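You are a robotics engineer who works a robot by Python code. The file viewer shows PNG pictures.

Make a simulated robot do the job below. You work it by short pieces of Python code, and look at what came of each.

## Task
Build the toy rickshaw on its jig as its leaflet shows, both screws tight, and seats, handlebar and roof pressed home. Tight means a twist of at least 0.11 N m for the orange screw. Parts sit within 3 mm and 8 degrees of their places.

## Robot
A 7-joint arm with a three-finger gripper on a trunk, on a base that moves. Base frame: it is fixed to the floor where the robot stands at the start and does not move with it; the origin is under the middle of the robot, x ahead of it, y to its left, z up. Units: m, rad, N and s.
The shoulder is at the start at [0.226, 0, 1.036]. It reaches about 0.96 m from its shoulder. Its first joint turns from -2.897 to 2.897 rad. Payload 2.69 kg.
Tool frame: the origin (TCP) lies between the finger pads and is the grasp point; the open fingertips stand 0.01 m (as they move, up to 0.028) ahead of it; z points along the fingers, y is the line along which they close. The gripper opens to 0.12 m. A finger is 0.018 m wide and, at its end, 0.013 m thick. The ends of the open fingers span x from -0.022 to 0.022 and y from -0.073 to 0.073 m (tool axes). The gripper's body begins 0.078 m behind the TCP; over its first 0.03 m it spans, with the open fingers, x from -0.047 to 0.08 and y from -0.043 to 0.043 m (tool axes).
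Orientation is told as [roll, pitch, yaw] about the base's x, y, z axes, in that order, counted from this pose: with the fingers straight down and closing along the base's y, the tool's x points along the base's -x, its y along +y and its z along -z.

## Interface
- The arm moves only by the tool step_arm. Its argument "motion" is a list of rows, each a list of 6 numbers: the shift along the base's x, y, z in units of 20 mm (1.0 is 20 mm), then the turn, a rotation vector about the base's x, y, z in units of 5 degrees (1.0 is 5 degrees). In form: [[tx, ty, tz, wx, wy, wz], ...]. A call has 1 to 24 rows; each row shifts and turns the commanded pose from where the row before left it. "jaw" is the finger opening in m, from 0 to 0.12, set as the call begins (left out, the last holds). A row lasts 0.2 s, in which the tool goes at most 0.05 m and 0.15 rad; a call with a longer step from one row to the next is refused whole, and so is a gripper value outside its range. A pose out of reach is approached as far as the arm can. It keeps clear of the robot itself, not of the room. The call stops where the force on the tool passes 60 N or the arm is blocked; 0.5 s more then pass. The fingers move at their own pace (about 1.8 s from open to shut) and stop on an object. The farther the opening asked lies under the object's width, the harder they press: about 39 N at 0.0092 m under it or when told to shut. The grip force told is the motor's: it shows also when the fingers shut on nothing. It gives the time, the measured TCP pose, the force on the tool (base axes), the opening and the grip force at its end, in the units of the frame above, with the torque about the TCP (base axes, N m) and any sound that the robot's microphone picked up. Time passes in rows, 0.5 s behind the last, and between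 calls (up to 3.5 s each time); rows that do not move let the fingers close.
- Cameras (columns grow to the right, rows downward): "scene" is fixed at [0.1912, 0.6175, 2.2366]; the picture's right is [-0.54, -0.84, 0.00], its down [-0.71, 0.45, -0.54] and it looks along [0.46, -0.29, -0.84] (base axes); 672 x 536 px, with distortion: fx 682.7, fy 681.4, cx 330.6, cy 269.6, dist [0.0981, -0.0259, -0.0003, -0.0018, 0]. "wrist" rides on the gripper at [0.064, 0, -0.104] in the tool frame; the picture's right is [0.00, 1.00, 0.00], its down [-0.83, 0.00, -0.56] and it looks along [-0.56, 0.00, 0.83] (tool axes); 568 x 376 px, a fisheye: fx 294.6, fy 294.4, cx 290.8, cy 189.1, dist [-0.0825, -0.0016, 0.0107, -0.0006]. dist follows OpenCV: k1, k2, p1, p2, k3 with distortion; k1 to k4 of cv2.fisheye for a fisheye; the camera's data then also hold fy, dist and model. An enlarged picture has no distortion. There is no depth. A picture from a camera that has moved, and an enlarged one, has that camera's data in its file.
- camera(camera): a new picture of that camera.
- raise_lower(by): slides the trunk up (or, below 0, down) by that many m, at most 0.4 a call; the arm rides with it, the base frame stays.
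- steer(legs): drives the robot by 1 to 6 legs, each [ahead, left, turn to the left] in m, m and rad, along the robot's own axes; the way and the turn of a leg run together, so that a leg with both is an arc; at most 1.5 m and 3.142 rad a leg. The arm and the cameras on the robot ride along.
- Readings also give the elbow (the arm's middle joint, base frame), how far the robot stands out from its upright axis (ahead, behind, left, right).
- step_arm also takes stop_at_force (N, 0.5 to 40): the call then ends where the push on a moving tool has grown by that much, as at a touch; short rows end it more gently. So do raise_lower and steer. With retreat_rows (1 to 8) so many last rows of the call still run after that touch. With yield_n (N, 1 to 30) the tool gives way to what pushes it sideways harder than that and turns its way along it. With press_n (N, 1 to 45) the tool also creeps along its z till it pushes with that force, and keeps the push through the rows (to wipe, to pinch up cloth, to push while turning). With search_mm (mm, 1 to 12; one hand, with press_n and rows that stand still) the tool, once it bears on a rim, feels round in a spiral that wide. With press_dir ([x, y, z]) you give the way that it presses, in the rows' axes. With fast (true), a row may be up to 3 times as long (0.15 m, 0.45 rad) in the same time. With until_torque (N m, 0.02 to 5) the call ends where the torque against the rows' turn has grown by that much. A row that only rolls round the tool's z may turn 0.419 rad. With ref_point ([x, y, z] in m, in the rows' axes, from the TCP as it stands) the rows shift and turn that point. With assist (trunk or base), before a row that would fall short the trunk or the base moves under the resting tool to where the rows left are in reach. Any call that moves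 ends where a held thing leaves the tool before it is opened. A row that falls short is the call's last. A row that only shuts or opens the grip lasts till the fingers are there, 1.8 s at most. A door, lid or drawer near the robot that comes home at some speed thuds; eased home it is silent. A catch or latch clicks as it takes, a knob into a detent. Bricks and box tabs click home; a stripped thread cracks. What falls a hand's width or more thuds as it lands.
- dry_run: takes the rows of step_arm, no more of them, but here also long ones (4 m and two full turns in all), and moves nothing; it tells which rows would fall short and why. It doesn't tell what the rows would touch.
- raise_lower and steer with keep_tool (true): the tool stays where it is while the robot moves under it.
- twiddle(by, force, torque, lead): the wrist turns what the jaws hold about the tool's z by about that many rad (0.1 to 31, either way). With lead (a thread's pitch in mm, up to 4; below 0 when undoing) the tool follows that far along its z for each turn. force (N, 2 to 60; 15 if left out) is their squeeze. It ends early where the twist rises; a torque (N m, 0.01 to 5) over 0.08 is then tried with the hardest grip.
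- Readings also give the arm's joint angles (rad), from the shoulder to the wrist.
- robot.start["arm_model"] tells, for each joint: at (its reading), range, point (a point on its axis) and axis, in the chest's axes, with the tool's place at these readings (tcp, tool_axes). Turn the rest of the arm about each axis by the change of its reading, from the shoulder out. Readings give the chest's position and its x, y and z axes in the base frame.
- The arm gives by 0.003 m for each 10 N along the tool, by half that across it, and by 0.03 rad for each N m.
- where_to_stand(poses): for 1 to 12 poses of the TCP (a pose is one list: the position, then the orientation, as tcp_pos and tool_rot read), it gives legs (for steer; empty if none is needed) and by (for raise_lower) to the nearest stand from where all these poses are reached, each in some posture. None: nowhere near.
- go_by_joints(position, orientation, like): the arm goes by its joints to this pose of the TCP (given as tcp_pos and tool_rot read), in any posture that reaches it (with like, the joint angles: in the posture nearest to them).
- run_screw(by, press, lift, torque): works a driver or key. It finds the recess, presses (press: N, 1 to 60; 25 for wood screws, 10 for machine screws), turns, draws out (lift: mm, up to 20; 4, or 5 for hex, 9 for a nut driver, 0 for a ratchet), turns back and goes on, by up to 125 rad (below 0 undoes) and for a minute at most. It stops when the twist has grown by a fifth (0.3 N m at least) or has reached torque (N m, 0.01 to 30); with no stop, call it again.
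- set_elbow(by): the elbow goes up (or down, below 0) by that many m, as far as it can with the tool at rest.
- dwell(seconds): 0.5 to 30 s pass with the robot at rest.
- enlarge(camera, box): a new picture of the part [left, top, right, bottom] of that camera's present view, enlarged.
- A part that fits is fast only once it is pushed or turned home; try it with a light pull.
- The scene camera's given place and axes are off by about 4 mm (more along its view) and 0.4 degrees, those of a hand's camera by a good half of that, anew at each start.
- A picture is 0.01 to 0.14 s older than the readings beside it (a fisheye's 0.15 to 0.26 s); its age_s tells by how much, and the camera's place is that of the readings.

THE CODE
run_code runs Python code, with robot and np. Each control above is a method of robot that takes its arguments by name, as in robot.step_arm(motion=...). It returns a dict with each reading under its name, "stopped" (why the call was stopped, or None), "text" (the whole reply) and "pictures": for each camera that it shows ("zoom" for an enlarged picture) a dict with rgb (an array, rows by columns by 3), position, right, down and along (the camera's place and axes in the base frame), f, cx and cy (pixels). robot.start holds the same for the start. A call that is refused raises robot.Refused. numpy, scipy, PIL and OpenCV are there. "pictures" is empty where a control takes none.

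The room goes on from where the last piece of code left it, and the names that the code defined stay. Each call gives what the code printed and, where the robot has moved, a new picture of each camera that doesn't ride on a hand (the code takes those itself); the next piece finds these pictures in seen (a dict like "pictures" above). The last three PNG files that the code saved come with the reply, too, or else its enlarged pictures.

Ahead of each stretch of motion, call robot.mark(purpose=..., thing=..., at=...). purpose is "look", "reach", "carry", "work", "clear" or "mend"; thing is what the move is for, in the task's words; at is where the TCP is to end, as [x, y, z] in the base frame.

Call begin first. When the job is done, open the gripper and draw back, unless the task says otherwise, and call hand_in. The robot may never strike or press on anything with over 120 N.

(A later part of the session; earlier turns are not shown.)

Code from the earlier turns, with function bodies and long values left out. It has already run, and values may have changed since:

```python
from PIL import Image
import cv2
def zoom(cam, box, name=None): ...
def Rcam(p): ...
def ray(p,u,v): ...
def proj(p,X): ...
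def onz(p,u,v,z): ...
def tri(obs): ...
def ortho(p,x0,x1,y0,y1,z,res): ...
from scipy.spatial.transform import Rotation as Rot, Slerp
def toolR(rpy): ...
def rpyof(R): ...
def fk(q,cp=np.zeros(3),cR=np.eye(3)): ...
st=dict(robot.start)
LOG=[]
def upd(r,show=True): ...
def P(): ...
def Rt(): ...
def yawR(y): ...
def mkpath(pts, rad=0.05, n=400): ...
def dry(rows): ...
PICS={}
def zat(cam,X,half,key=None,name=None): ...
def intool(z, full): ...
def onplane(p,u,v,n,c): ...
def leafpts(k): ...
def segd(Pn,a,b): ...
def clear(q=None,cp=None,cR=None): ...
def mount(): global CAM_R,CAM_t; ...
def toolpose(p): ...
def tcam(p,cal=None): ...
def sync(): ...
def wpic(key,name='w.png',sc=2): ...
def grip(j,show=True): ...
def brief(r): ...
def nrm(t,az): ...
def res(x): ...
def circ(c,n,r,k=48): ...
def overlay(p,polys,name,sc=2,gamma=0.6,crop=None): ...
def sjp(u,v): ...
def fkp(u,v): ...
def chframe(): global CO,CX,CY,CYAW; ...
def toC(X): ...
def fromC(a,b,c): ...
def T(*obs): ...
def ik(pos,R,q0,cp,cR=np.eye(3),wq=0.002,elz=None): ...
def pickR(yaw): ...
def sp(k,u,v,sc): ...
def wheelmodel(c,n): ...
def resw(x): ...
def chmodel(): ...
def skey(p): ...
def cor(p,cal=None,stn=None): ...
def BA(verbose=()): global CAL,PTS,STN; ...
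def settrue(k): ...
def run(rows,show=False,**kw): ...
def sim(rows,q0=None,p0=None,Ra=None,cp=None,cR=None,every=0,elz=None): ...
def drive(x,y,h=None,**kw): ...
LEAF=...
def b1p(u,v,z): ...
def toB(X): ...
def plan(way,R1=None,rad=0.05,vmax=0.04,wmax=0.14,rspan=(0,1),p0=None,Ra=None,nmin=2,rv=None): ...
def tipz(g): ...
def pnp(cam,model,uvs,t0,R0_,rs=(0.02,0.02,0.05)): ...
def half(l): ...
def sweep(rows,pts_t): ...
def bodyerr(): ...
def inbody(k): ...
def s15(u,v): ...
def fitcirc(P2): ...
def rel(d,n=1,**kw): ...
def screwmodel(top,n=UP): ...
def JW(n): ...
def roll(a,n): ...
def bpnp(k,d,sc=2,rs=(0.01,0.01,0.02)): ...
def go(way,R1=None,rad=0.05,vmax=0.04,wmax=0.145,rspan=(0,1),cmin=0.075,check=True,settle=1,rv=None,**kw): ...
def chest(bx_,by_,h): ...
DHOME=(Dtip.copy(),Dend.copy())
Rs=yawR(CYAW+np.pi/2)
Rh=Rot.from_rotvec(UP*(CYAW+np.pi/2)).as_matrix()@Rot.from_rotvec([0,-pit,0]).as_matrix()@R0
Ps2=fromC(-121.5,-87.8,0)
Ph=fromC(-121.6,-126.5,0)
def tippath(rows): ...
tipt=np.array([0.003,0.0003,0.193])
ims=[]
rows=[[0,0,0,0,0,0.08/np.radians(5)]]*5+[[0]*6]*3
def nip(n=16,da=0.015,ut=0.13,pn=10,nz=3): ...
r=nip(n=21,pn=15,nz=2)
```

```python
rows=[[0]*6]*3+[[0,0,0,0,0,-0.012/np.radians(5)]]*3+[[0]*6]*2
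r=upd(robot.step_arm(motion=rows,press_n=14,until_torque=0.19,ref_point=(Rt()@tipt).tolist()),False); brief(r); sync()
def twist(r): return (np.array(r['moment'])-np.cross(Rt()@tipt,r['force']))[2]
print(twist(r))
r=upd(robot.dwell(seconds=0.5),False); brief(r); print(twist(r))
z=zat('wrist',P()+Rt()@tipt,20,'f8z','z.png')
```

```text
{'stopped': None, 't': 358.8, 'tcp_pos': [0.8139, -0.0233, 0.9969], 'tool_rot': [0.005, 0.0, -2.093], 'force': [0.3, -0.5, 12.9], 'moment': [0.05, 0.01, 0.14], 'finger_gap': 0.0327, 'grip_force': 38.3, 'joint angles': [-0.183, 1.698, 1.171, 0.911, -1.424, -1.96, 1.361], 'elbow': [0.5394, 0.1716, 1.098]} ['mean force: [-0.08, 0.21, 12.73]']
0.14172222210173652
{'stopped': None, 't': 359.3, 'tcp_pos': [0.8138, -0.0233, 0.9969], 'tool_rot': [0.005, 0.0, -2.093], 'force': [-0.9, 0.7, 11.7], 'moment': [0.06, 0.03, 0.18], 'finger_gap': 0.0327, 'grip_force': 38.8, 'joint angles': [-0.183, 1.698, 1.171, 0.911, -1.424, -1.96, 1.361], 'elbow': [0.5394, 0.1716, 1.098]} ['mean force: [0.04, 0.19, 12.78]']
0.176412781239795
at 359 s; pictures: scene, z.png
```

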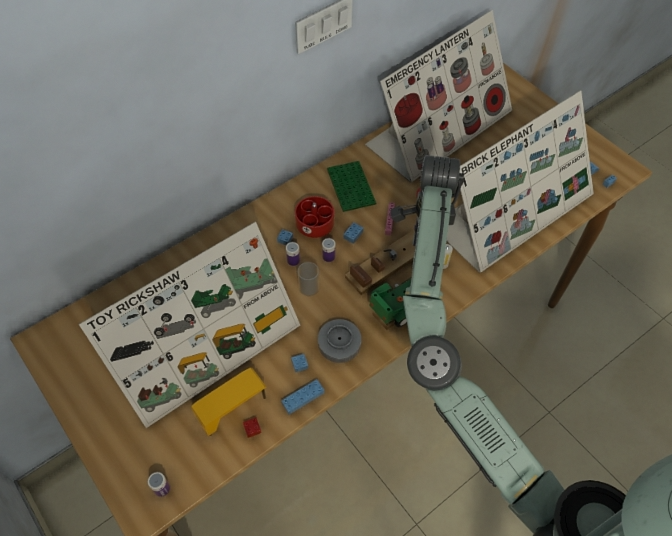

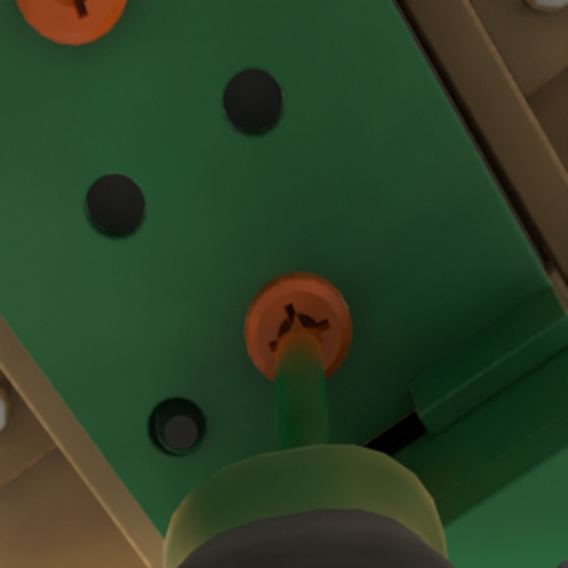

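```python
am=robot.start['arm_model']; print(am)
print(LEAF)
print(list(PICS.keys()))
print(DHOME)
z=zoom('scene',[270,90,520,300],'z.png'); z['cam']='scene'; PICS['shome']=z
```

```text
{'at': [-1.86104, 1.69576, 1.1301, 1.90904, -1.85075, -1.93714, -0.12811], 'range': [[-2.86234, 2.86234], [-1.15192, 2.16421], [-2.56563, 2.56563], [0.03491, 2.56563], [-2.86234, 2.86234], [-2.00713, 2.00713], [-3.00197, 3.00197]], 'point': [[0.1, 0.0, 0.1], [0.1, 0.0, 0.0], [0.0693, 0.1027, 0.0135], [0.0289, 0.3496, 0.0598], [0.1365, 0.3699, 0.1101], [0.3632, 0.3407, 0.1978], [0.3631, 0.3407, 0.1278]], 'axis': [[0.0, 0.0, -1.0], [0.9582, 0.2862, 0.0], [-0.2839, 0.9507, 0.1246], [0.3765, 0.2301, -0.8974], [0.9261, -0.1194, 0.3579], [-0.1279, -0.9918, 0.0], [-0.0003, 0.0001, -1.0]], 'slides': [False, False, False, False, False, False, False], 'tcp': [0.3631, 0.3407, -0.0376], 'tool_axes': [[-1.0, 0.0002, 0.0003], [0.0002, 1.0, 0.0001], [-0.0003, 0.0001, -1.0]]}
{'rick': array([[0.8701, 0.6746, 0.758 ],
       [0.9049, 0.2557, 0.758 ],
       [1.0187, 0.6858, 1.018 ],
       [1.0531, 0.2655, 1.018 ]]), 'ele': array([[ 0.7873, -0.2146,  0.758 ],
       [ 0.8246, -0.6336,  0.758 ],
       [ 0.9372, -0.2015,  1.018 ],
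       [ 0.969 , -0.6209,  1.018 ]]), 'lan': array([[ 1.1293, -0.2435,  0.758 ],
       [ 1.1808, -0.6559,  0.758 ],
       [ 1.296 , -0.2313,  1.018 ],
       [ 1.3375, -0.6367,  1.018 ]])}
['j0', 'j0z', 't0z', 'j0all', 'j0fork', 't0seat', 'b0', 'r0', 'w0', 'w0z', 'd0tip', 'd0', 'sj', 'stray', 'sroof', 'sbody', 'fl120', 'fr120', 'w1', 'w1z', 'f45', 'w1lan', 'W0', 'S1', 'S', 'w2z', 'w2', 'w2wheel', 'f9', 'w3', 'w3z', 'w4z', 'w5z', 'w6z', 'p1', 'p1z', 'p1scr', 'p1seat', 'p1f', 'p1back', 'p1roof', 'p2z', 'p3z', 'sj2', 'j1all', 'x0', 'x0z', 'x1', 'b1', 'x1z', 'b1r', 'b1f', 'x2', 'x2z', 'b2', 'x3z', 'x4z', 'x5z', 'g1', 'g1z', 'g2z', 'g3z', 'b3f', 'b3', 'b4', 'b5', 'c1f', 'c1', 'c2', 'c3', 'c3a', 'c3b', 'c4a', 'c5', 'c6', 's0', 'sj3', 's0scr', 's0body', 's0seat', 's1', 's2', 's3', 's4', 's4s', 's5', 's6', 's6w', 's7w', 's7s', 's7', 's8w', 'u1', 'u2', 'u3', 'u4', 'u5w', 'u5', 'u6w', 'u6', 'u6s', 'u7s', 'e1f', 'e1', 'e2', 'e3f', 'e3', 'e3s', 'e4', 'e4s', 'e5f', 'e5', 'e5s', 'e6', 'e6s', 'e7', 'e8', 'e8s', 'k1f', 'k1', 'k1s', 'k1t', 'k2t', 'k3', 'k4', 'k5', 'f0', 'f0z', 'f0s', 'f1z', 'f2z', 'f3z', 'f4z', 'f5z', 'f5s', 'f6z', 'f7z', 'f8z']
(array([ 1.0845, -0.6044,  0.7648]), array([ 1.0676, -0.4011,  0.7755]))
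at 359 s; pictures: z.png
```

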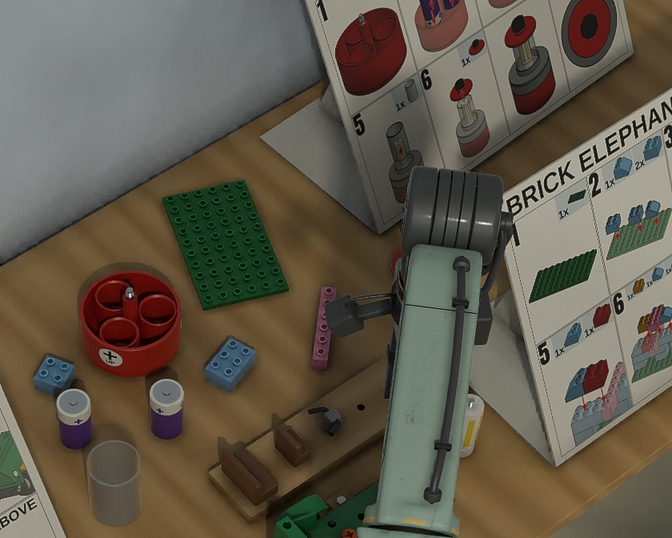

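```python
for k in ['e1f','e3f','e5f','k1f','W0','S','S1','e1','e2','e3','k1s','e8s']:
    p=PICS[k]; print(k,p.get('cam'),p['rgb'].shape,np.round(p['position'],3),np.round(p['along'],2))
def show(k,name,sc=2,g=0.7):
    im=(255*(PICS[k]['rgb']/255.)**g).astype(np.uint8); Image.fromarray(cv2.resize(im,None,fx=sc,fy=sc,interpolation=cv2.INTER_CUBIC)).save(name)
show('e1f','a.png'); show('e3f','b.png'); show('k1s','c.png',1.5)
```

```text
e1f wrist (376, 568, 3) [ 1.067 -0.402  0.968] [ 0.05 -0.55 -0.83]
e3f wrist (376, 568, 3) [0.649 0.108 0.936] [ 0.55  0.05 -0.83]
e5f wrist (376, 568, 3) [0.53  0.096 0.718] [0.85 0.08 0.52]
k1f wrist (376, 568, 3) [0.748 0.021 1.135] [ 0.56  0.05 -0.83]
W0 wrist (568, 568, 3) [0.425 0.34  1.104] [ 0.56  0.   -0.83]
S scene (536, 672, 3) [0.191 0.618 2.237] [ 0.46 -0.29 -0.84]
S1 scene (538, 672, 3) [0.191 0.618 2.237] [ 0.46 -0.29 -0.84]
e1 wrist (568, 568, 3) [ 1.067 -0.402  0.968] [ 0.05 -0.55 -0.83]
e2 wrist (568, 568, 3) [ 1.065 -0.385  0.894] [ 0.05 -0.56 -0.83]
e3 wrist (568, 568, 3) [0.649 0.108 0.936] [ 0.55  0.05 -0.83]
k1s scene (538, 672, 3) [0.191 0.618 2.237] [ 0.46 -0.29 -0.84]
e8s scene (538, 672, 3) [0.191 0.618 2.237] [ 0.46 -0.29 -0.84]
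at 359 s; pictures: a.png, b.png, c.png
```

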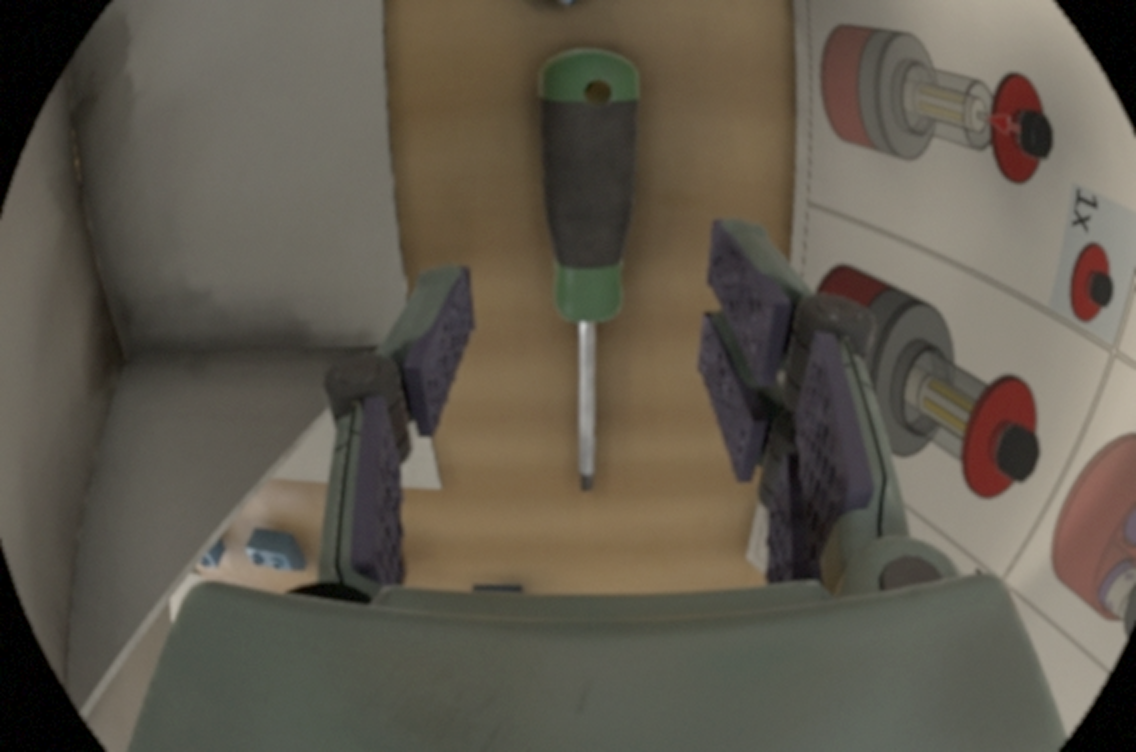

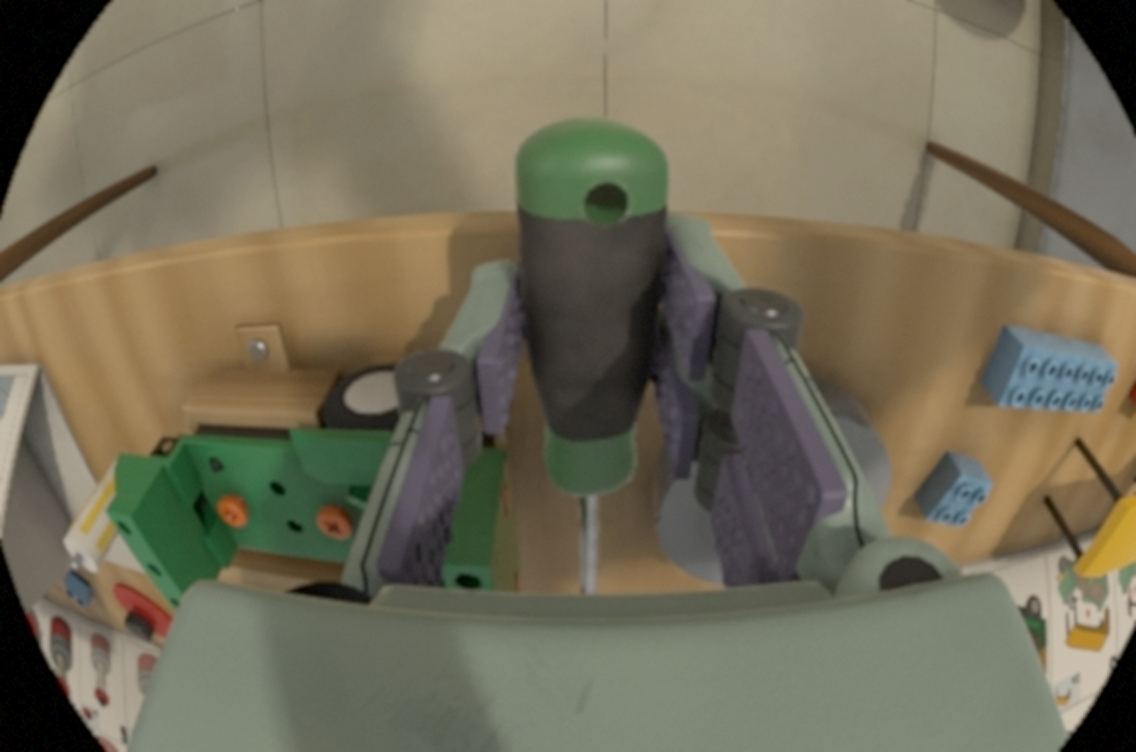

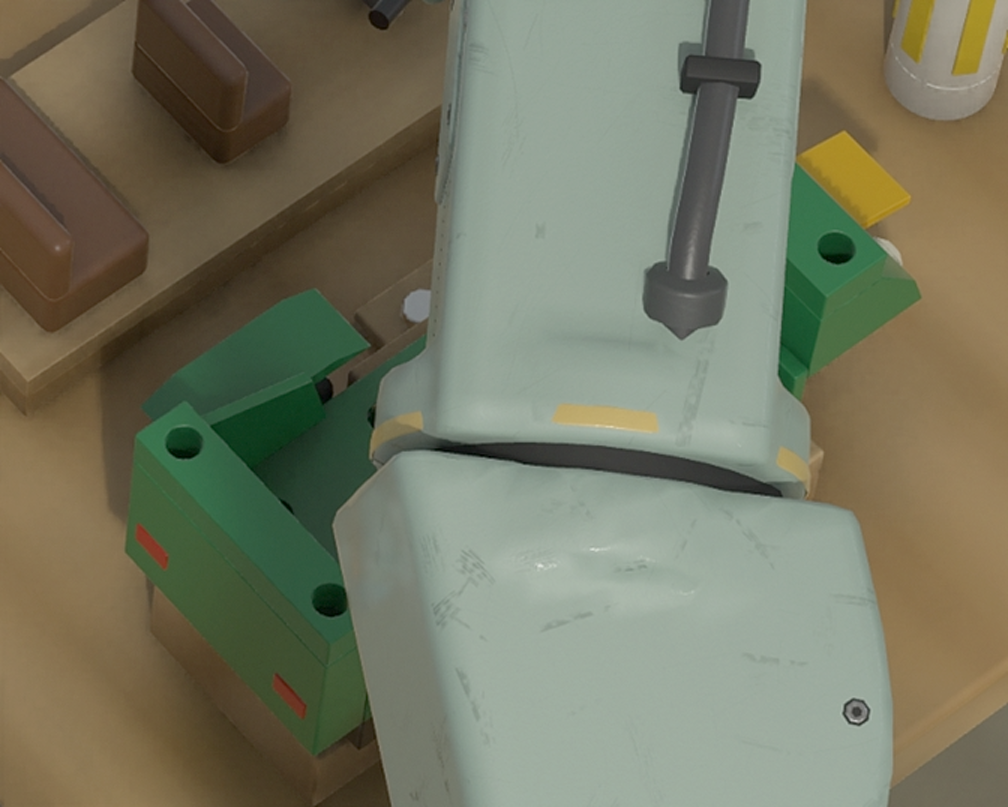

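```python
def planf(way,Rfun,rad=0.05,vmax=0.04,wmax=0.14,p0=None):
    p0=P() if p0 is None else p0
    pts,d=mkpath([p0]+list(np.array(way,float)),rad); L=d[-1]
    for n in range(3,200):
        k=max(1,min(3,n//3)); w=np.array([min(1,(i+1)/(k+1),(n-i)/(k+1)) for i in range(n)]); s=np.r_[0,np.cumsum(w)]/w.sum()
        X=np.stack([np.interp(s*L,d,pts[:,j]) for j in range(3)],1); dX=np.diff(X,axis=0)
        Rs_=[Rfun(t) for t in np.linspace(0,1,n+1)]; dA=np.array([Rot.from_matrix(b@a.T).as_rotvec() for a,b in zip(Rs_[:-1],Rs_[1:])])
        if np.linalg.norm(dX,axis=1).max()<=vmax and np.linalg.norm(dA,axis=1).max()<=wmax: break
    return np.hstack([dX/0.02,dA/np.radians(5)]).tolist()
Phm=np.array([0.6785,0.1106,0.778]); Rhm=toolR([-0.055,-1.514,0.142])
print(Ph,rpyof(Rh),Rot.from_matrix(Rhm@Rh.T).as_rotvec(), Phm+Rhm@tipt)
R0_=Rt(); rv1=Rot.from_matrix(Rs@R0_.T).as_rotvec(); rv2=Rot.from_matrix(Rhm@Rs.T).as_rotvec(); print(rv1,rv2)
ramp=lambda t,a,b: float(np.clip((t-a)/(b-a),0,1))
def Rfun(t):
    a=0.02*ramp(t,0,0.05)+0.98*ramp(t,0.08,0.72)
    return Rot.from_rotvec(rv2*ramp(t,0.25,0.88)).as_matrix()@Rot.from_rotvec(rv1*a).as_matrix()@R0_
way=[P()+[0,0,0.085],[0.745,0.112,1.07],Phm+[0,0,0.05],Phm+[0,0,0.012]]
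rows=planf(way,Rfun,rad=0.04,vmax=0.035,wmax=0.14)
print(len(rows)); print(tippath(rows)); sim(rows,4)
```

```text
[0.6773 0.1096 0.7758] [ 0.     -1.5184  0.0878] [-0.0035  0.0041 -0.0007] [0.8703 0.1276 0.7641]
[-0.0033  0.0052  2.1808] [ 0.1297 -1.5085  0.0018]
30
[[21, 0, 14], [21, 0, 23], [21, 0, 37], [21, 0, 56], [17, -2, 74], [6, -6, 87], [-10, -13, 92], [-27, -13, 91], [-44, -5, 90], [-61, 3, 91], [-78, 11, 94], [-95, 19, 96], [-110, 25, 94], [-118, 31, 86], [-121, 38, 77], [-121, 46, 68], [-121, 52, 60], [-121, 58, 53], [-121, 63, 47], [-121, 67, 42], [-121, 70, 37], [-121, 72, 33], [-121, 73, 30], [-122, 73, 27], [-122, 72, 24], [-122, 70, 21], [-122, 68, 9], [-123, 67, -5], [-123, 67, -14], [-123, 67, -18]]
None
29 [0.6785 0.1106 0.79  ] [ 2.84 -0.11  2.55  2.55  2.1   1.72  2.98] 0.3233 elb [0.25 0.18 0.69] {'rick': 0.359, 'ele': 0.565, 'lan': 0.783}
rows 30 emax 0.6448 cmin 0.359
at 359 s; pictures: none, as the robot has not moved
```

```python
sim(rows,every=3)
print([ (l['t'],l['joint angles'],l['elbow']) for l in LOG if 175<l['t']<186])
```

```text
0 [ 0.8138 -0.0233  1.0015] [-0.18  1.7   1.17  0.9  -1.42 -1.96  1.33] 0.0 elb [0.54 0.17 1.1 ] {'rick': 0.347, 'ele': 0.206, 'lan': 0.453}
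3 [ 0.8138 -0.0233  1.043 ] [-0.14  1.8   1.2   0.79 -1.48 -1.99  1.19] 0.0 elb [0.53 0.16 1.13] {'rick': 0.361, 'ele': 0.216, 'lan': 0.472}
6 [0.799  0.0058 1.079 ] [-0.23  1.9   1.29  0.85 -1.65 -1.99  0.85] 0.0 elb [0.52 0.19 1.17] {'rick': 0.359, 'ele': 0.256, 'lan': 0.514}
9 [0.774 0.055 1.075] [-0.53  1.86  1.21  1.33 -1.61 -1.86  0.36] 0.0 elb [0.5  0.29 1.16] {'rick': 0.341, 'ele': 0.309, 'lan': 0.555}
12 [0.7483 0.1013 1.063 ] [-0.78  1.8   1.15  1.73 -1.48 -1.73 -0.08] 0.0 elb [0.46 0.37 1.14] {'rick': 0.329, 'ele': 0.357, 'lan': 0.594}
15 [0.7296 0.1117 1.0138] [-0.92  1.66  1.19  2.07 -1.19 -1.63 -0.56] 0.0 elb [0.43 0.41 1.09] {'rick': 0.316, 'ele': 0.364, 'lan': 0.593}
18 [0.7149 0.1114 0.9605] [-1.    1.48  1.34  2.32 -0.76 -1.59 -1.01] 0.0 elb [0.41 0.43 1.02] {'rick': 0.303, 'ele': 0.359, 'lan': 0.582}
21 [0.7003 0.1111 0.9073] [-1.09  1.27  1.6   2.46 -0.21 -1.55 -1.33] 0.0 elb [0.38 0.43 0.93] {'rick': 0.291, 'ele': 0.355, 'lan': 0.576}
24 [0.6859 0.1108 0.8539] [-1.17  1.2   1.98  2.45  0.37 -1.44 -1.51] 0.0 elb [0.35 0.44 0.9 ] {'rick': 0.28, 'ele': 0.351, 'lan': 0.576}
27 [0.6787 0.1106 0.8038] [-1.19  1.14  2.19  2.34  0.68 -1.41 -1.66] 0.0 elb [0.33 0.43 0.87] {'rick': 0.273, 'ele': 0.346, 'lan': 0.575}
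29 [0.6785 0.1106 0.79  ] [-1.19  1.13  2.21  2.31  0.71 -1.4  -1.68] 0.0 elb [0.33 0.43 0.87] {'rick': 0.271, 'ele': 0.344, 'lan': 0.574}
rows 30 emax 0.0 cmin 0.206
[(176.9, [-0.906, 1.41, 2.423, 2.37, 0.641, -1.765, -2.007], [0.424, 0.4053, 0.9556]), (179.1, [-0.951, 1.381, 2.327, 2.288, 0.6, -1.623, -1.97], [0.4115, 0.4122, 0.9447]), (179.5, [-0.955, 1.389, 2.314, 2.29, 0.59, -1.614, -1.969], [0.4111, 0.41, 0.949]), (180.5, [-0.956, 1.389, 2.314, 2.292, 0.592, -1.614, -1.969], [0.4111, 0.41, 0.949]), (185.2, [-0.318, 1.873, 1.401, 0.939, -1.724, -1.874, -0.768], [0.522, 0.2168, 1.1518])]
at 359 s; pictures: none, as the robot has not moved
```

```python
def Rfun(t):
    a=0.02*ramp(t,0,0.05)+0.98*ramp(t,0.085,0.92)
    return Rot.from_rotvec(rv2*ramp(t,0.25,1.0)).as_matrix()@Rot.from_rotvec(rv1*a).as_matrix()@R0_
way=[P()+[0,0,0.085],[0.745,0.112,1.07],Phm+[0,0,0.035]]
rows=planf(way,Rfun,rad=0.04,vmax=0.035,wmax=0.145)
print(len(rows)); tippath(rows); sim(rows)
assert sim.emax<0.002 and len(rows)<=24
robot.mark(purpose='carry',thing='screwdriver (to the table edge, to change the grip)',at=Phm.tolist())
r=run(rows+[[0]*6]*(24-len(rows))); brief(r); sync()
wpic('m0','w.png'); print(P()+Rt()@tipt, Rot.from_matrix(Rhm@Rt().T).as_rotvec())
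z2=zat('scene',JW([-40,0,5]),65,'m0s','z2.png')
```

```text
23
[[21, 0, 15], [21, 0, 27], [21, 0, 45], [19, -1, 69], [6, -6, 87], [-15, -11, 92], [-37, -3, 91], [-59, 4, 92], [-81, 12, 94], [-102, 18, 94], [-117, 24, 86], [-121, 31, 72], [-121, 39, 58], [-122, 46, 45], [-122, 52, 34], [-122, 57, 23], [-122, 61, 14], [-122, 64, 5], [-122, 66, -3], [-122, 66, -10], [-122, 66, -12], [-122, 67, -6], [-123, 67, 5]]
22 [0.6785 0.1106 0.813 ] [-1.3   1.01  2.15  2.36  0.7  -1.31 -1.51] 0.0 elb [0.3  0.42 0.83] {'rick': 0.275, 'ele': 0.347, 'lan': 0.576}
rows 23 emax 0.0 cmin 0.207
{'stopped': None, 't': 364.4, 'tcp_pos': [0.6776, 0.1093, 0.8033], 'tool_rot': [0.005, -1.516, 0.077], 'force': [0.1, -0.6, -0.9], 'moment': [-0.02, 0.05, 0.03], 'finger_gap': 0.0327, 'grip_force': 38.9, 'joint angles': [-1.279, 1.042, 2.171, 2.344, 0.721, -1.321, -1.553], 'elbow': [0.3043, 0.4236, 0.8413]} []
[0.8701 0.1253 0.7891] [-0.0049  0.0012  0.0048]
at 364 s; pictures: scene, w.png, z2.png
```

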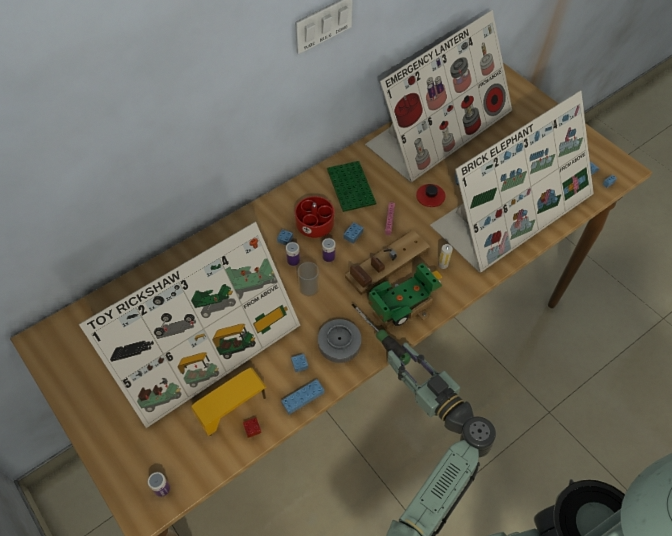

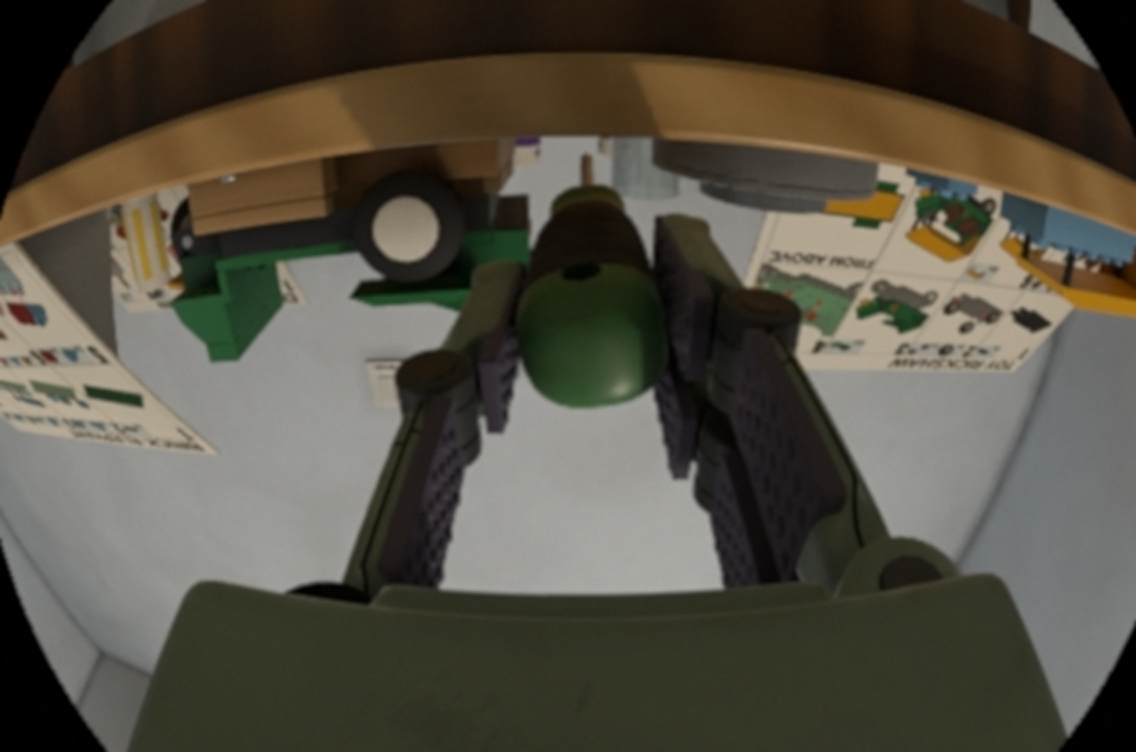

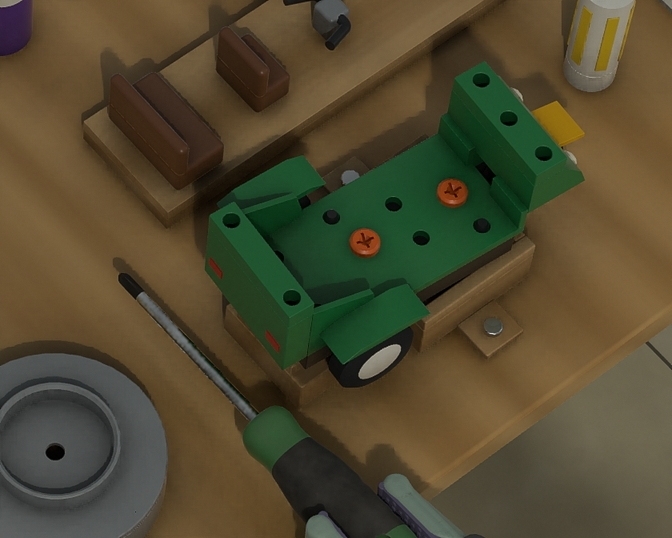

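```python
sync(); print(P())
r=go([Phm+[0.001,0,-0.003]],Rhm,vmax=0.005,check=False,stop_at_force=2.5)
wpic('m1','w.png'); print(P()+Rt()@tipt)
z2=zat('scene',JW([-120,-40,-30]),55,'m1s','z2.png')
```

```text
[0.6782 0.1092 0.8027]
{'stopped': "stopped in row 8: the force on the tool changed by as much as was asked; the commanded pose now lies on the row's line, as far along as the tool got", 't': 366.4, 'tcp_pos': [0.6818, 0.1138, 0.7829], 'tool_rot': [0.022, -1.515, 0.061], 'force': [0.3, -0.1, -0.8], 'moment': [-0.03, 0.07, 0.01], 'finger_gap': 0.0327, 'grip_force': 39.1, 'joint angles': [-1.292, 1.031, 2.203, 2.3, 0.759, -1.292, -1.592], 'elbow': [0.2977, 0.4208, 0.833]} ["stopped in row 8: the force on the tool changed by as much as was asked; the commanded pose now lies on the row's line, as far along as the tool got"]
[0.873  0.1299 0.7693]
at 366 s; pictures: scene, w.png, z2.png
```

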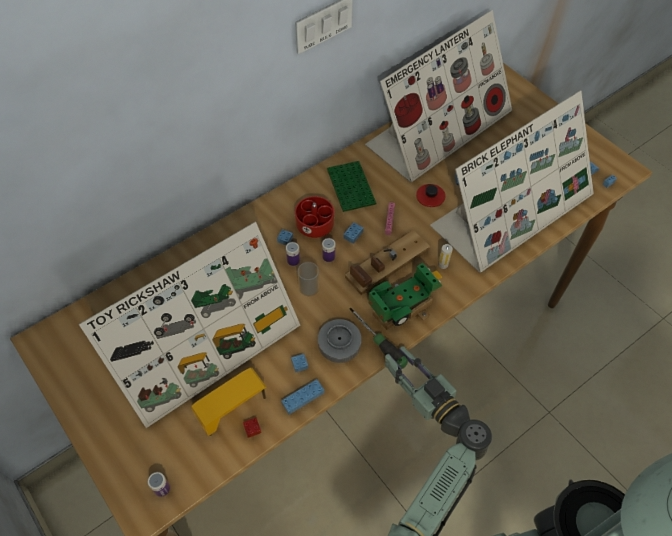

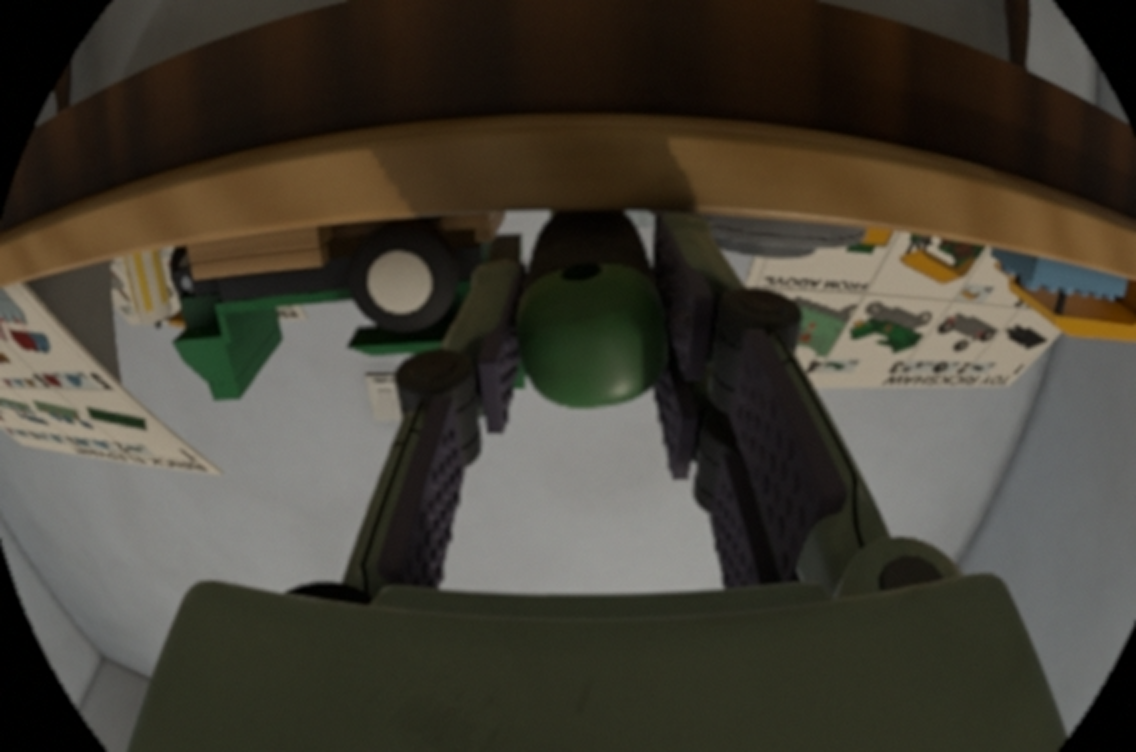

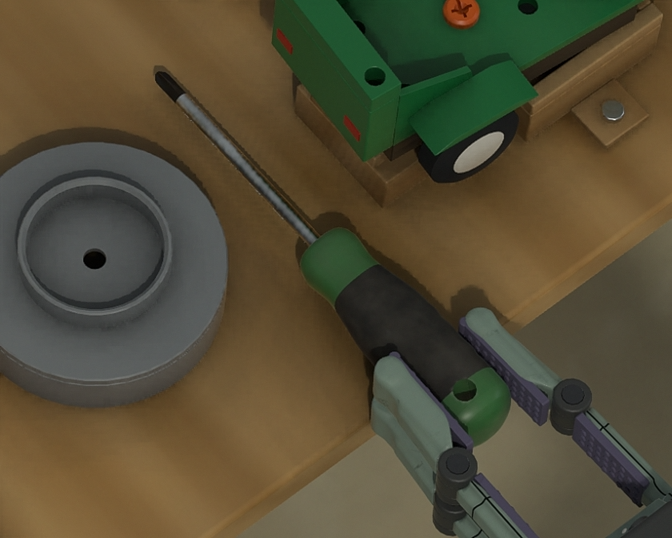

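```python
rows=[[-0.0045/0.02,-0.001/0.02,0,0,0,0],[0]*6]+[[0,0,-0.002/0.02,0,0,0]]*3+[[0]*6]
r=run(rows,stop_at_force=2.5); brief(r); sync()
wpic('m2','w.png'); print(P()+Rt()@tipt)
z2=zat('scene',JW([-120,-40,-30]),55,'m2s','z2.png')
```

```text
{'stopped': None, 't': 367.8, 'tcp_pos': [0.6752, 0.1083, 0.7788], 'tool_rot': [-0.071, -1.52, 0.162], 'force': [0.1, 0.5, -0.5], 'moment': [0.01, 0.1, 0.0], 'finger_gap': 0.0327, 'grip_force': 39.0, 'joint angles': [-1.292, 1.012, 2.224, 2.297, 0.789, -1.311, -1.595], 'elbow': [0.2959, 0.4168, 0.83]} []
[0.8686 0.1269 0.7672]
at 368 s; pictures: scene, w.png, z2.png
```

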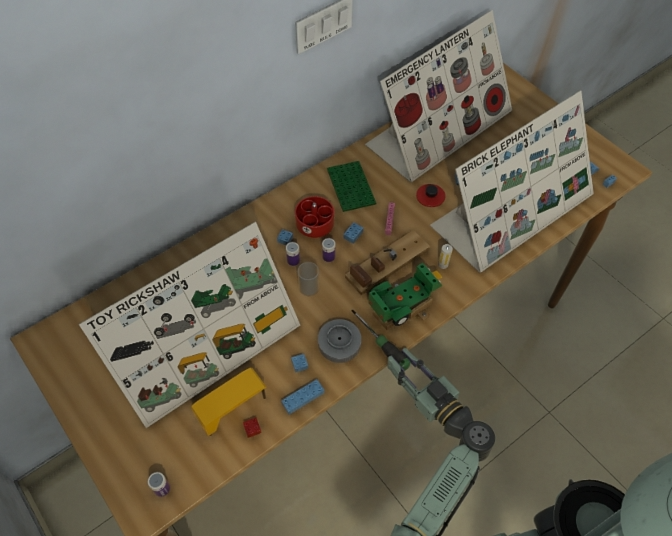

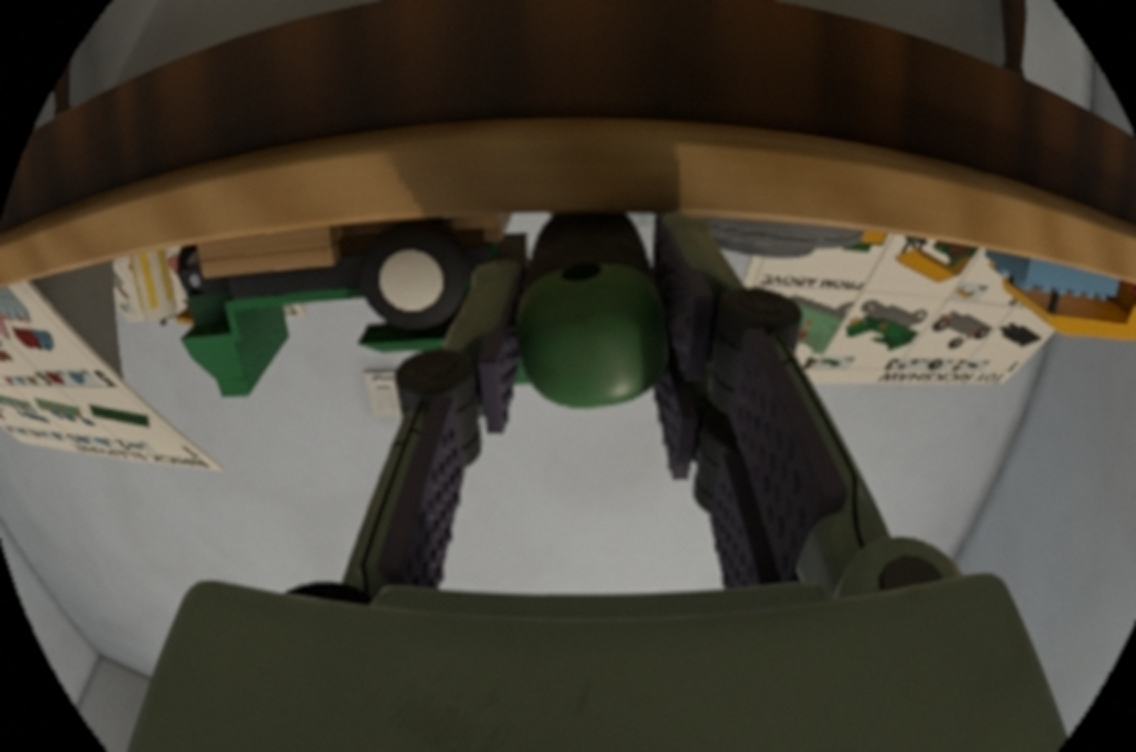

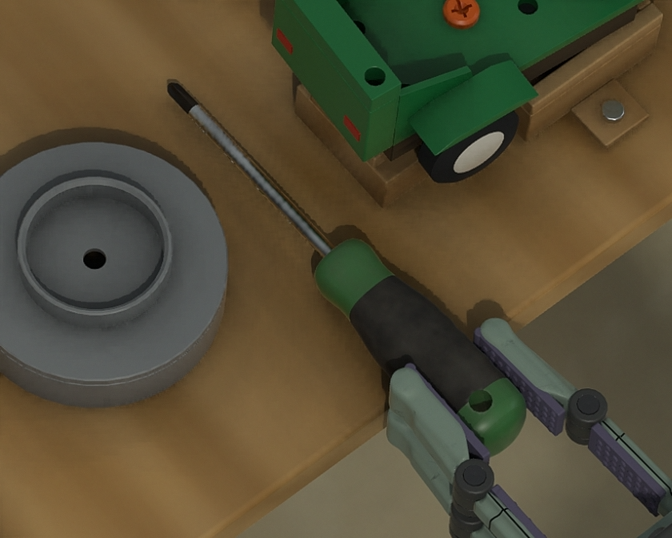

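```python
Pt=P()+0.0385*CY; Pt[2]=0.7895; print(Pt,Ps2)
robot.mark(purpose='reach',thing='screwdriver (top grip)',at=Pt.tolist())
grip(0.056,False); sync()
z2=zat('scene',JW([-120,-40,-30]),55,'m3s','z2.png')
R0_=Rt(); rv=Rot.from_matrix(Rs@R0_.T).as_rotvec()
way=[P()+[0,0,0.036],Pt+[-0.005,0,0.032],Pt+[0,0,0.018]]
rows=planf(way,lambda t: Rot.from_rotvec(rv*ramp(t,0.15,1)).as_matrix()@R0_,rad=0.02,vmax=0.02,wmax=0.1)
sim(rows,every=2)
p=P();R=Rt()
for r_ in np.array(rows):
    p=p+r_[:3]*.02; R=Rot.from_rotvec(r_[3:]*np.radians(5)).as_matrix()@R; print(np.round(p+R@[0.022,0.04,0.029],3),end=' ')
```

```text
[0.7152 0.1126 0.7895] [0.7159 0.1129 0.7895]
0 [0.6769 0.1102 0.7808] [-1.29  1.01  2.22  2.3   0.78 -1.31 -1.59] 0.0 elb [0.3  0.42 0.83] {'rick': 0.272, 'ele': 0.344, 'lan': 0.575}
2 [0.6769 0.1102 0.787 ] [-1.29  1.02  2.19  2.32  0.72 -1.32 -1.56] 0.0 elb [0.3  0.42 0.83] {'rick': 0.272, 'ele': 0.344, 'lan': 0.575}
4 [0.6769 0.1102 0.797 ] [-1.25  1.06  2.04  2.41  0.37 -1.38 -1.41] 0.0 elb [0.31 0.42 0.85] {'rick': 0.273, 'ele': 0.345, 'lan': 0.576}
6 [0.6786 0.1103 0.8067] [-1.19  1.08  1.85  2.44  0.01 -1.48 -1.3 ] 0.0 elb [0.34 0.42 0.86] {'rick': 0.273, 'ele': 0.346, 'lan': 0.575}
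8 [0.6843 0.1107 0.8147] [-1.12  1.11  1.66  2.39 -0.33 -1.57 -1.22] 0.0 elb [0.36 0.42 0.88] {'rick': 0.27, 'ele': 0.346, 'lan': 0.572}
10 [0.6934 0.1114 0.8185] [-1.03  1.15  1.5   2.29 -0.62 -1.65 -1.15] 0.0 elb [0.39 0.41 0.89] {'rick': 0.263, 'ele': 0.344, 'lan': 0.565}
12 [0.7032 0.1121 0.8188] [-0.94  1.18  1.38  2.14 -0.86 -1.72 -1.09] 0.0 elb [0.41 0.39 0.91] {'rick': 0.255, 'ele': 0.342, 'lan': 0.558}
14 [0.7118 0.1126 0.8141] [-0.86  1.21  1.31  1.96 -1.04 -1.79 -1.03] 0.0 elb [0.44 0.38 0.92] {'rick': 0.247, 'ele': 0.339, 'lan': 0.552}
16 [0.7147 0.1126 0.8087] [-0.78  1.23  1.27  1.79 -1.19 -1.87 -0.97] 0.0 elb [0.46 0.36 0.93] {'rick': 0.243, 'ele': 0.338, 'lan': 0.549}
17 [0.7152 0.1126 0.8075] [-0.74  1.24  1.25  1.69 -1.26 -1.91 -0.94] 0.0 elb [0.46 0.35 0.93] {'rick': 0.243, 'ele': 0.338, 'lan': 0.548}
rows 18 emax 0.0 cmin 0.243
[0.701 0.152 0.757] [0.701 0.152 0.76 ] [0.7   0.152 0.763] [0.698 0.152 0.765] [0.695 0.152 0.768] [0.692 0.152 0.771] [0.691 0.152 0.774] [0.69  0.151 0.777] [0.69  0.151 0.779] [0.69  0.151 0.781] [0.691 0.151 0.782] [0.693 0.151 0.783] [0.694 0.151 0.783] [0.695 0.151 0.782] [0.696 0.151 0.78 ] [0.694 0.151 0.778] [0.692 0.151 0.778] [0.69  0.151 0.778]
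at 369 s; pictures: scene, z2.png
```

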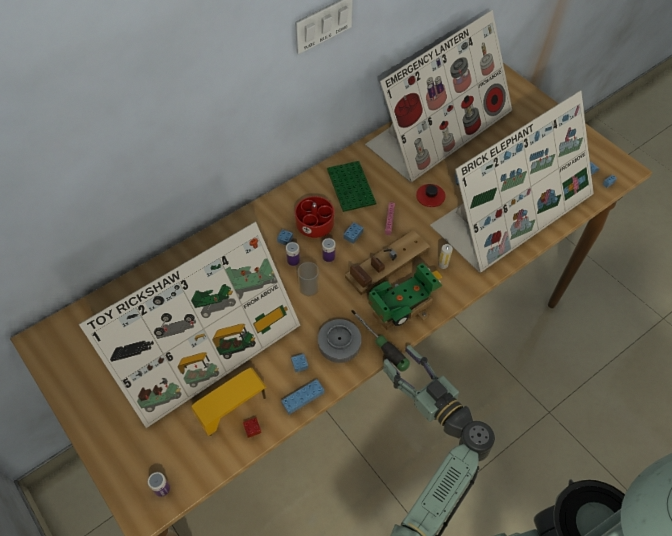

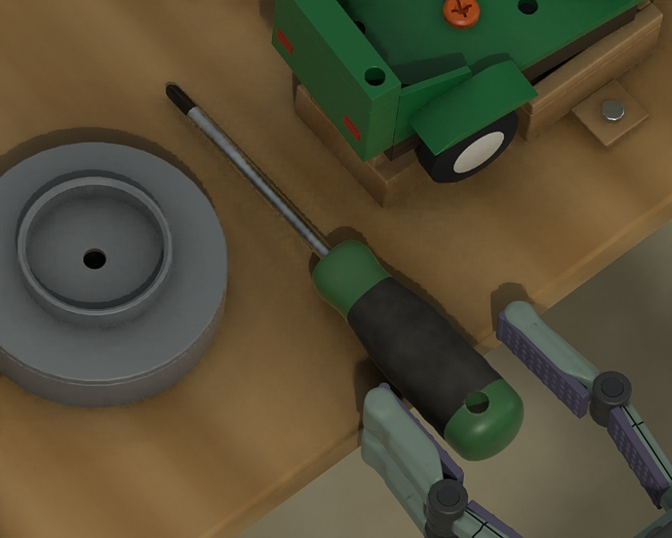

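```python
r=run(rows+[[0]*6]*2); brief(r); sync()
wpic('m4','w.png'); print(P()-Pt)
c=cor('m4'); 
z2=zat('scene',JW([-120,-40,-30]),55,'m4s','z2.png')
```

```text
{'stopped': None, 't': 372.7, 'tcp_pos': [0.7135, 0.1125, 0.8081], 'tool_rot': [-0.005, -0.001, 0.095], 'force': [0.5, 0.2, -0.1], 'moment': [0.0, 0.0, 0.03], 'finger_gap': 0.0565, 'grip_force': 0.1, 'joint angles': [-0.787, 1.398, 1.407, 1.702, -1.421, -1.749, -0.99], 'elbow': [0.4634, 0.368, 0.9791]} ['mean force: [0.01, 0.03, -0.2]']
[-0.0021 -0.0004  0.0172]
at 373 s; pictures: scene, w.png, z2.png
```

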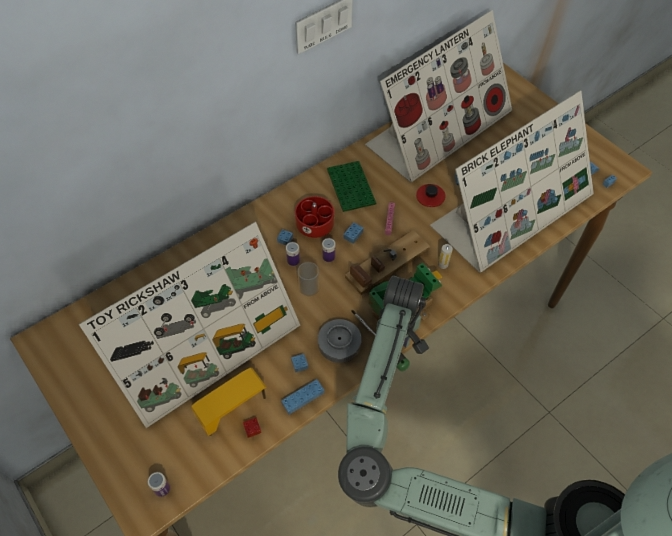

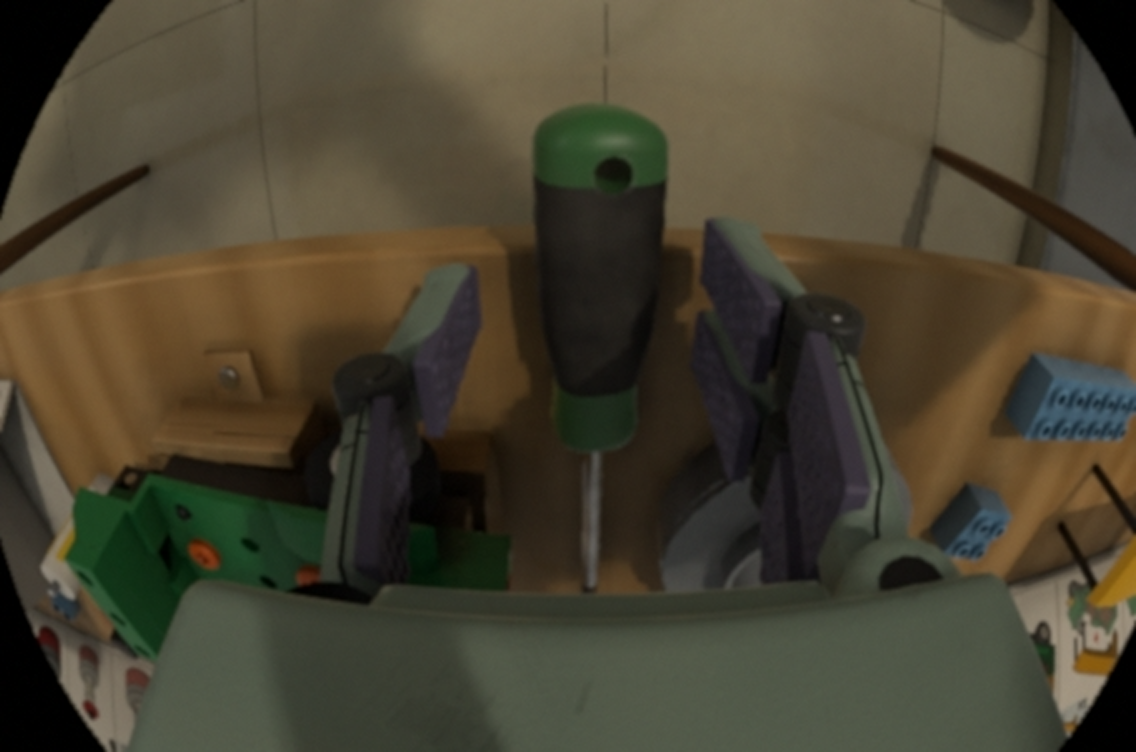

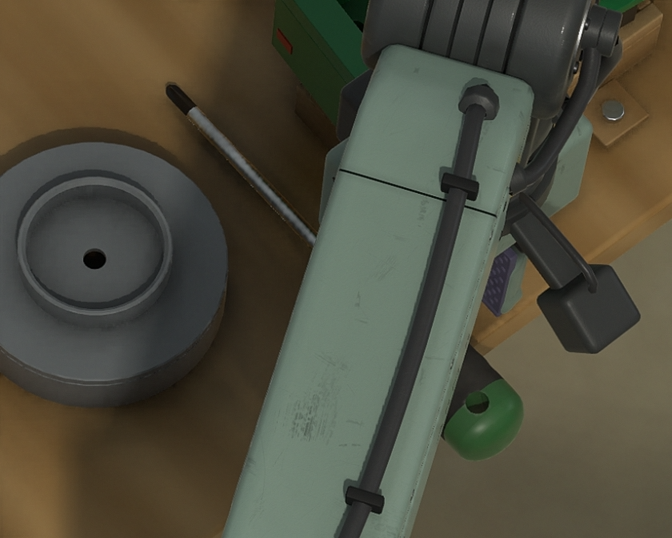

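```python
tg=P()+[0.002,0.002,0]; tg[2]=0.7905
r=go([tg],Rs,vmax=0.006,check=False,stop_at_force=4)
r=grip(0.0,False); brief(r); sync()
wpic('m5','w.png')
for l in LOG:
    if 138<l['t']<177: print(l['t'],l['tcp_pos'],l['tool_rot'],l['joint angles'],l['elbow'],l['robot x, y, heading'],l['finger_gap'])
```

```text
{'stopped': None, 't': 374.1, 'tcp_pos': [0.7165, 0.1143, 0.7901], 'tool_rot': [0.0, 0.005, 0.084], 'force': [0.9, 0.1, 0.0], 'moment': [-0.02, 0.0, 0.01], 'finger_gap': 0.0565, 'grip_force': 0.1, 'joint angles': [-0.784, 1.379, 1.426, 1.686, -1.396, -1.737, -0.965], 'elbow': [0.4646, 0.3664, 0.9742]} []
{'stopped': None, 't': 375.1, 'tcp_pos': [0.7166, 0.1143, 0.79], 'tool_rot': [0.0, 0.005, 0.084], 'force': [0.3, -0.2, -0.4], 'moment': [0.0, -0.02, -0.01], 'finger_gap': 0.0332, 'grip_force': 31.8, 'joint angles': [-0.784, 1.379, 1.426, 1.686, -1.396, -1.737, -0.965], 'elbow': [0.4646, 0.3664, 0.9742]} ['mean force: [0.11, 0.02, 0.12]']
139.5 [0.9429, -0.1189, 0.8064] [-0.003, 0.0, -1.101] [-0.48, 1.707, 1.702, 1.553, -1.71, -1.445, 0.047] [0.7342, 0.1776, 1.0834] [0.1809, 0.0401, -0.003] 0.0136
140.9 [0.9405, -0.1184, 0.8309] [-0.001, -0.001, -1.102] [-0.489, 1.731, 1.663, 1.559, -1.733, -1.48, 0.047] [0.7347, 0.179, 1.0934] [0.1809, 0.0401, -0.003] 0.0136
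143.9 [0.8128, -0.0188, 0.851] [0.0, -0.001, -1.094] [-0.918, 1.805, 1.569, 2.108, -1.772, -1.45, -0.084] [0.6439, 0.296, 1.1237] [0.1808, 0.0401, -0.003] 0.0136
146.1 [0.8126, -0.0207, 0.8321] [0.002, 0.0, -1.093] [-0.906, 1.777, 1.607, 2.11, -1.73, -1.435, -0.098] [0.6492, 0.2963, 1.1119] [0.1808, 0.0402, -0.003] 0.0136
147.0 [0.8125, -0.0216, 0.8349] [0.0, 0.0, -1.093] [-0.906, 1.778, 1.602, 2.11, -1.733, -1.438, -0.096] [0.6479, 0.2976, 1.1114] [0.1809, 0.0401, -0.003] 0.0187
148.8 [0.8109, -0.0175, 0.9514] [0.0, 0.0, -1.491] [-0.929, 1.859, 1.339, 2.035, -1.93, -1.641, 0.34] [0.6349, 0.2979, 1.148] [0.1809, 0.0401, -0.003] 0.0187
150.6 [1.0846, -0.1109, 0.9489] [-0.002, 0.001, -1.491] [-0.927, 1.859, 1.339, 2.033, -1.932, -1.642, 0.339] [0.9053, 0.2005, 1.1484] [0.4473, -0.054, 0.001] 0.0187
153.6 [1.0704, -0.4653, 0.8637] [-0.001, 0.003, -1.491] [0.061, 1.794, 1.662, 1.489, -1.803, -1.504, -0.038] [1.0236, -0.1081, 1.1164] [0.4469, -0.0539, 0.001] 0.0601
157.2 [1.0715, -0.4494, 0.7893] [0.007, -0.003, -1.49] [0.021, 1.716, 1.754, 1.566, -1.714, -1.389, -0.068] [1.0317, -0.0938, 1.0823] [0.4469, -0.0539, 0.001] 0.0601
158.3 [1.0715, -0.4494, 0.7892] [0.007, -0.003, -1.49] [0.021, 1.716, 1.754, 1.566, -1.712, -1.389, -0.07] [1.0317, -0.0938, 1.0823] [0.4469, -0.0539, 0.001] 0.033
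162.1 [1.0503, -0.0114, 0.9482] [-0.001, 0.001, -1.49] [-1.22, 1.798, 1.276, 2.145, -1.925, -1.688, 0.513] [0.8217, 0.2634, 1.1282] [0.4469, -0.0539, 0.001] 0.033
165.3 [0.5643, 0.1788, 0.947] [0.0, 0.001, -1.501] [-1.22, 1.798, 1.276, 2.143, -1.925, -1.688, 0.513] [0.3428, 0.4592, 1.1308] [-0.0394, 0.148, -0.005] 0.033
169.6 [0.7111, 0.1129, 0.832] [-0.007, 0.0, 0.086] [-0.798, 1.78, 1.684, 1.703, -1.77, -1.428, -0.972] [0.4599, 0.3701, 1.1072] [-0.0399, 0.1481, -0.005] 0.033
171.7 [0.7149, 0.1128, 0.7897] [-0.001, -0.001, 0.091] [-0.778, 1.731, 1.749, 1.693, -1.712, -1.374, -0.984] [0.4656, 0.3678, 1.0887] [-0.0399, 0.1481, -0.005] 0.033
172.3 [0.7149, 0.1129, 0.7897] [0.004, 0.007, 0.09] [-0.773, 1.731, 1.751, 1.684, -1.717, -1.382, -0.981] [0.4652, 0.3633, 1.0904] [-0.0399, 0.1481, -0.005] 0.0419
176.9 [0.6351, 0.1045, 0.7771] [-0.029, -1.526, 0.117] [-0.906, 1.41, 2.423, 2.37, 0.641, -1.765, -2.007] [0.424, 0.4053, 0.9556] [-0.0399, 0.1481, -0.005] 0.0599
at 375 s; pictures: scene, w.png
```

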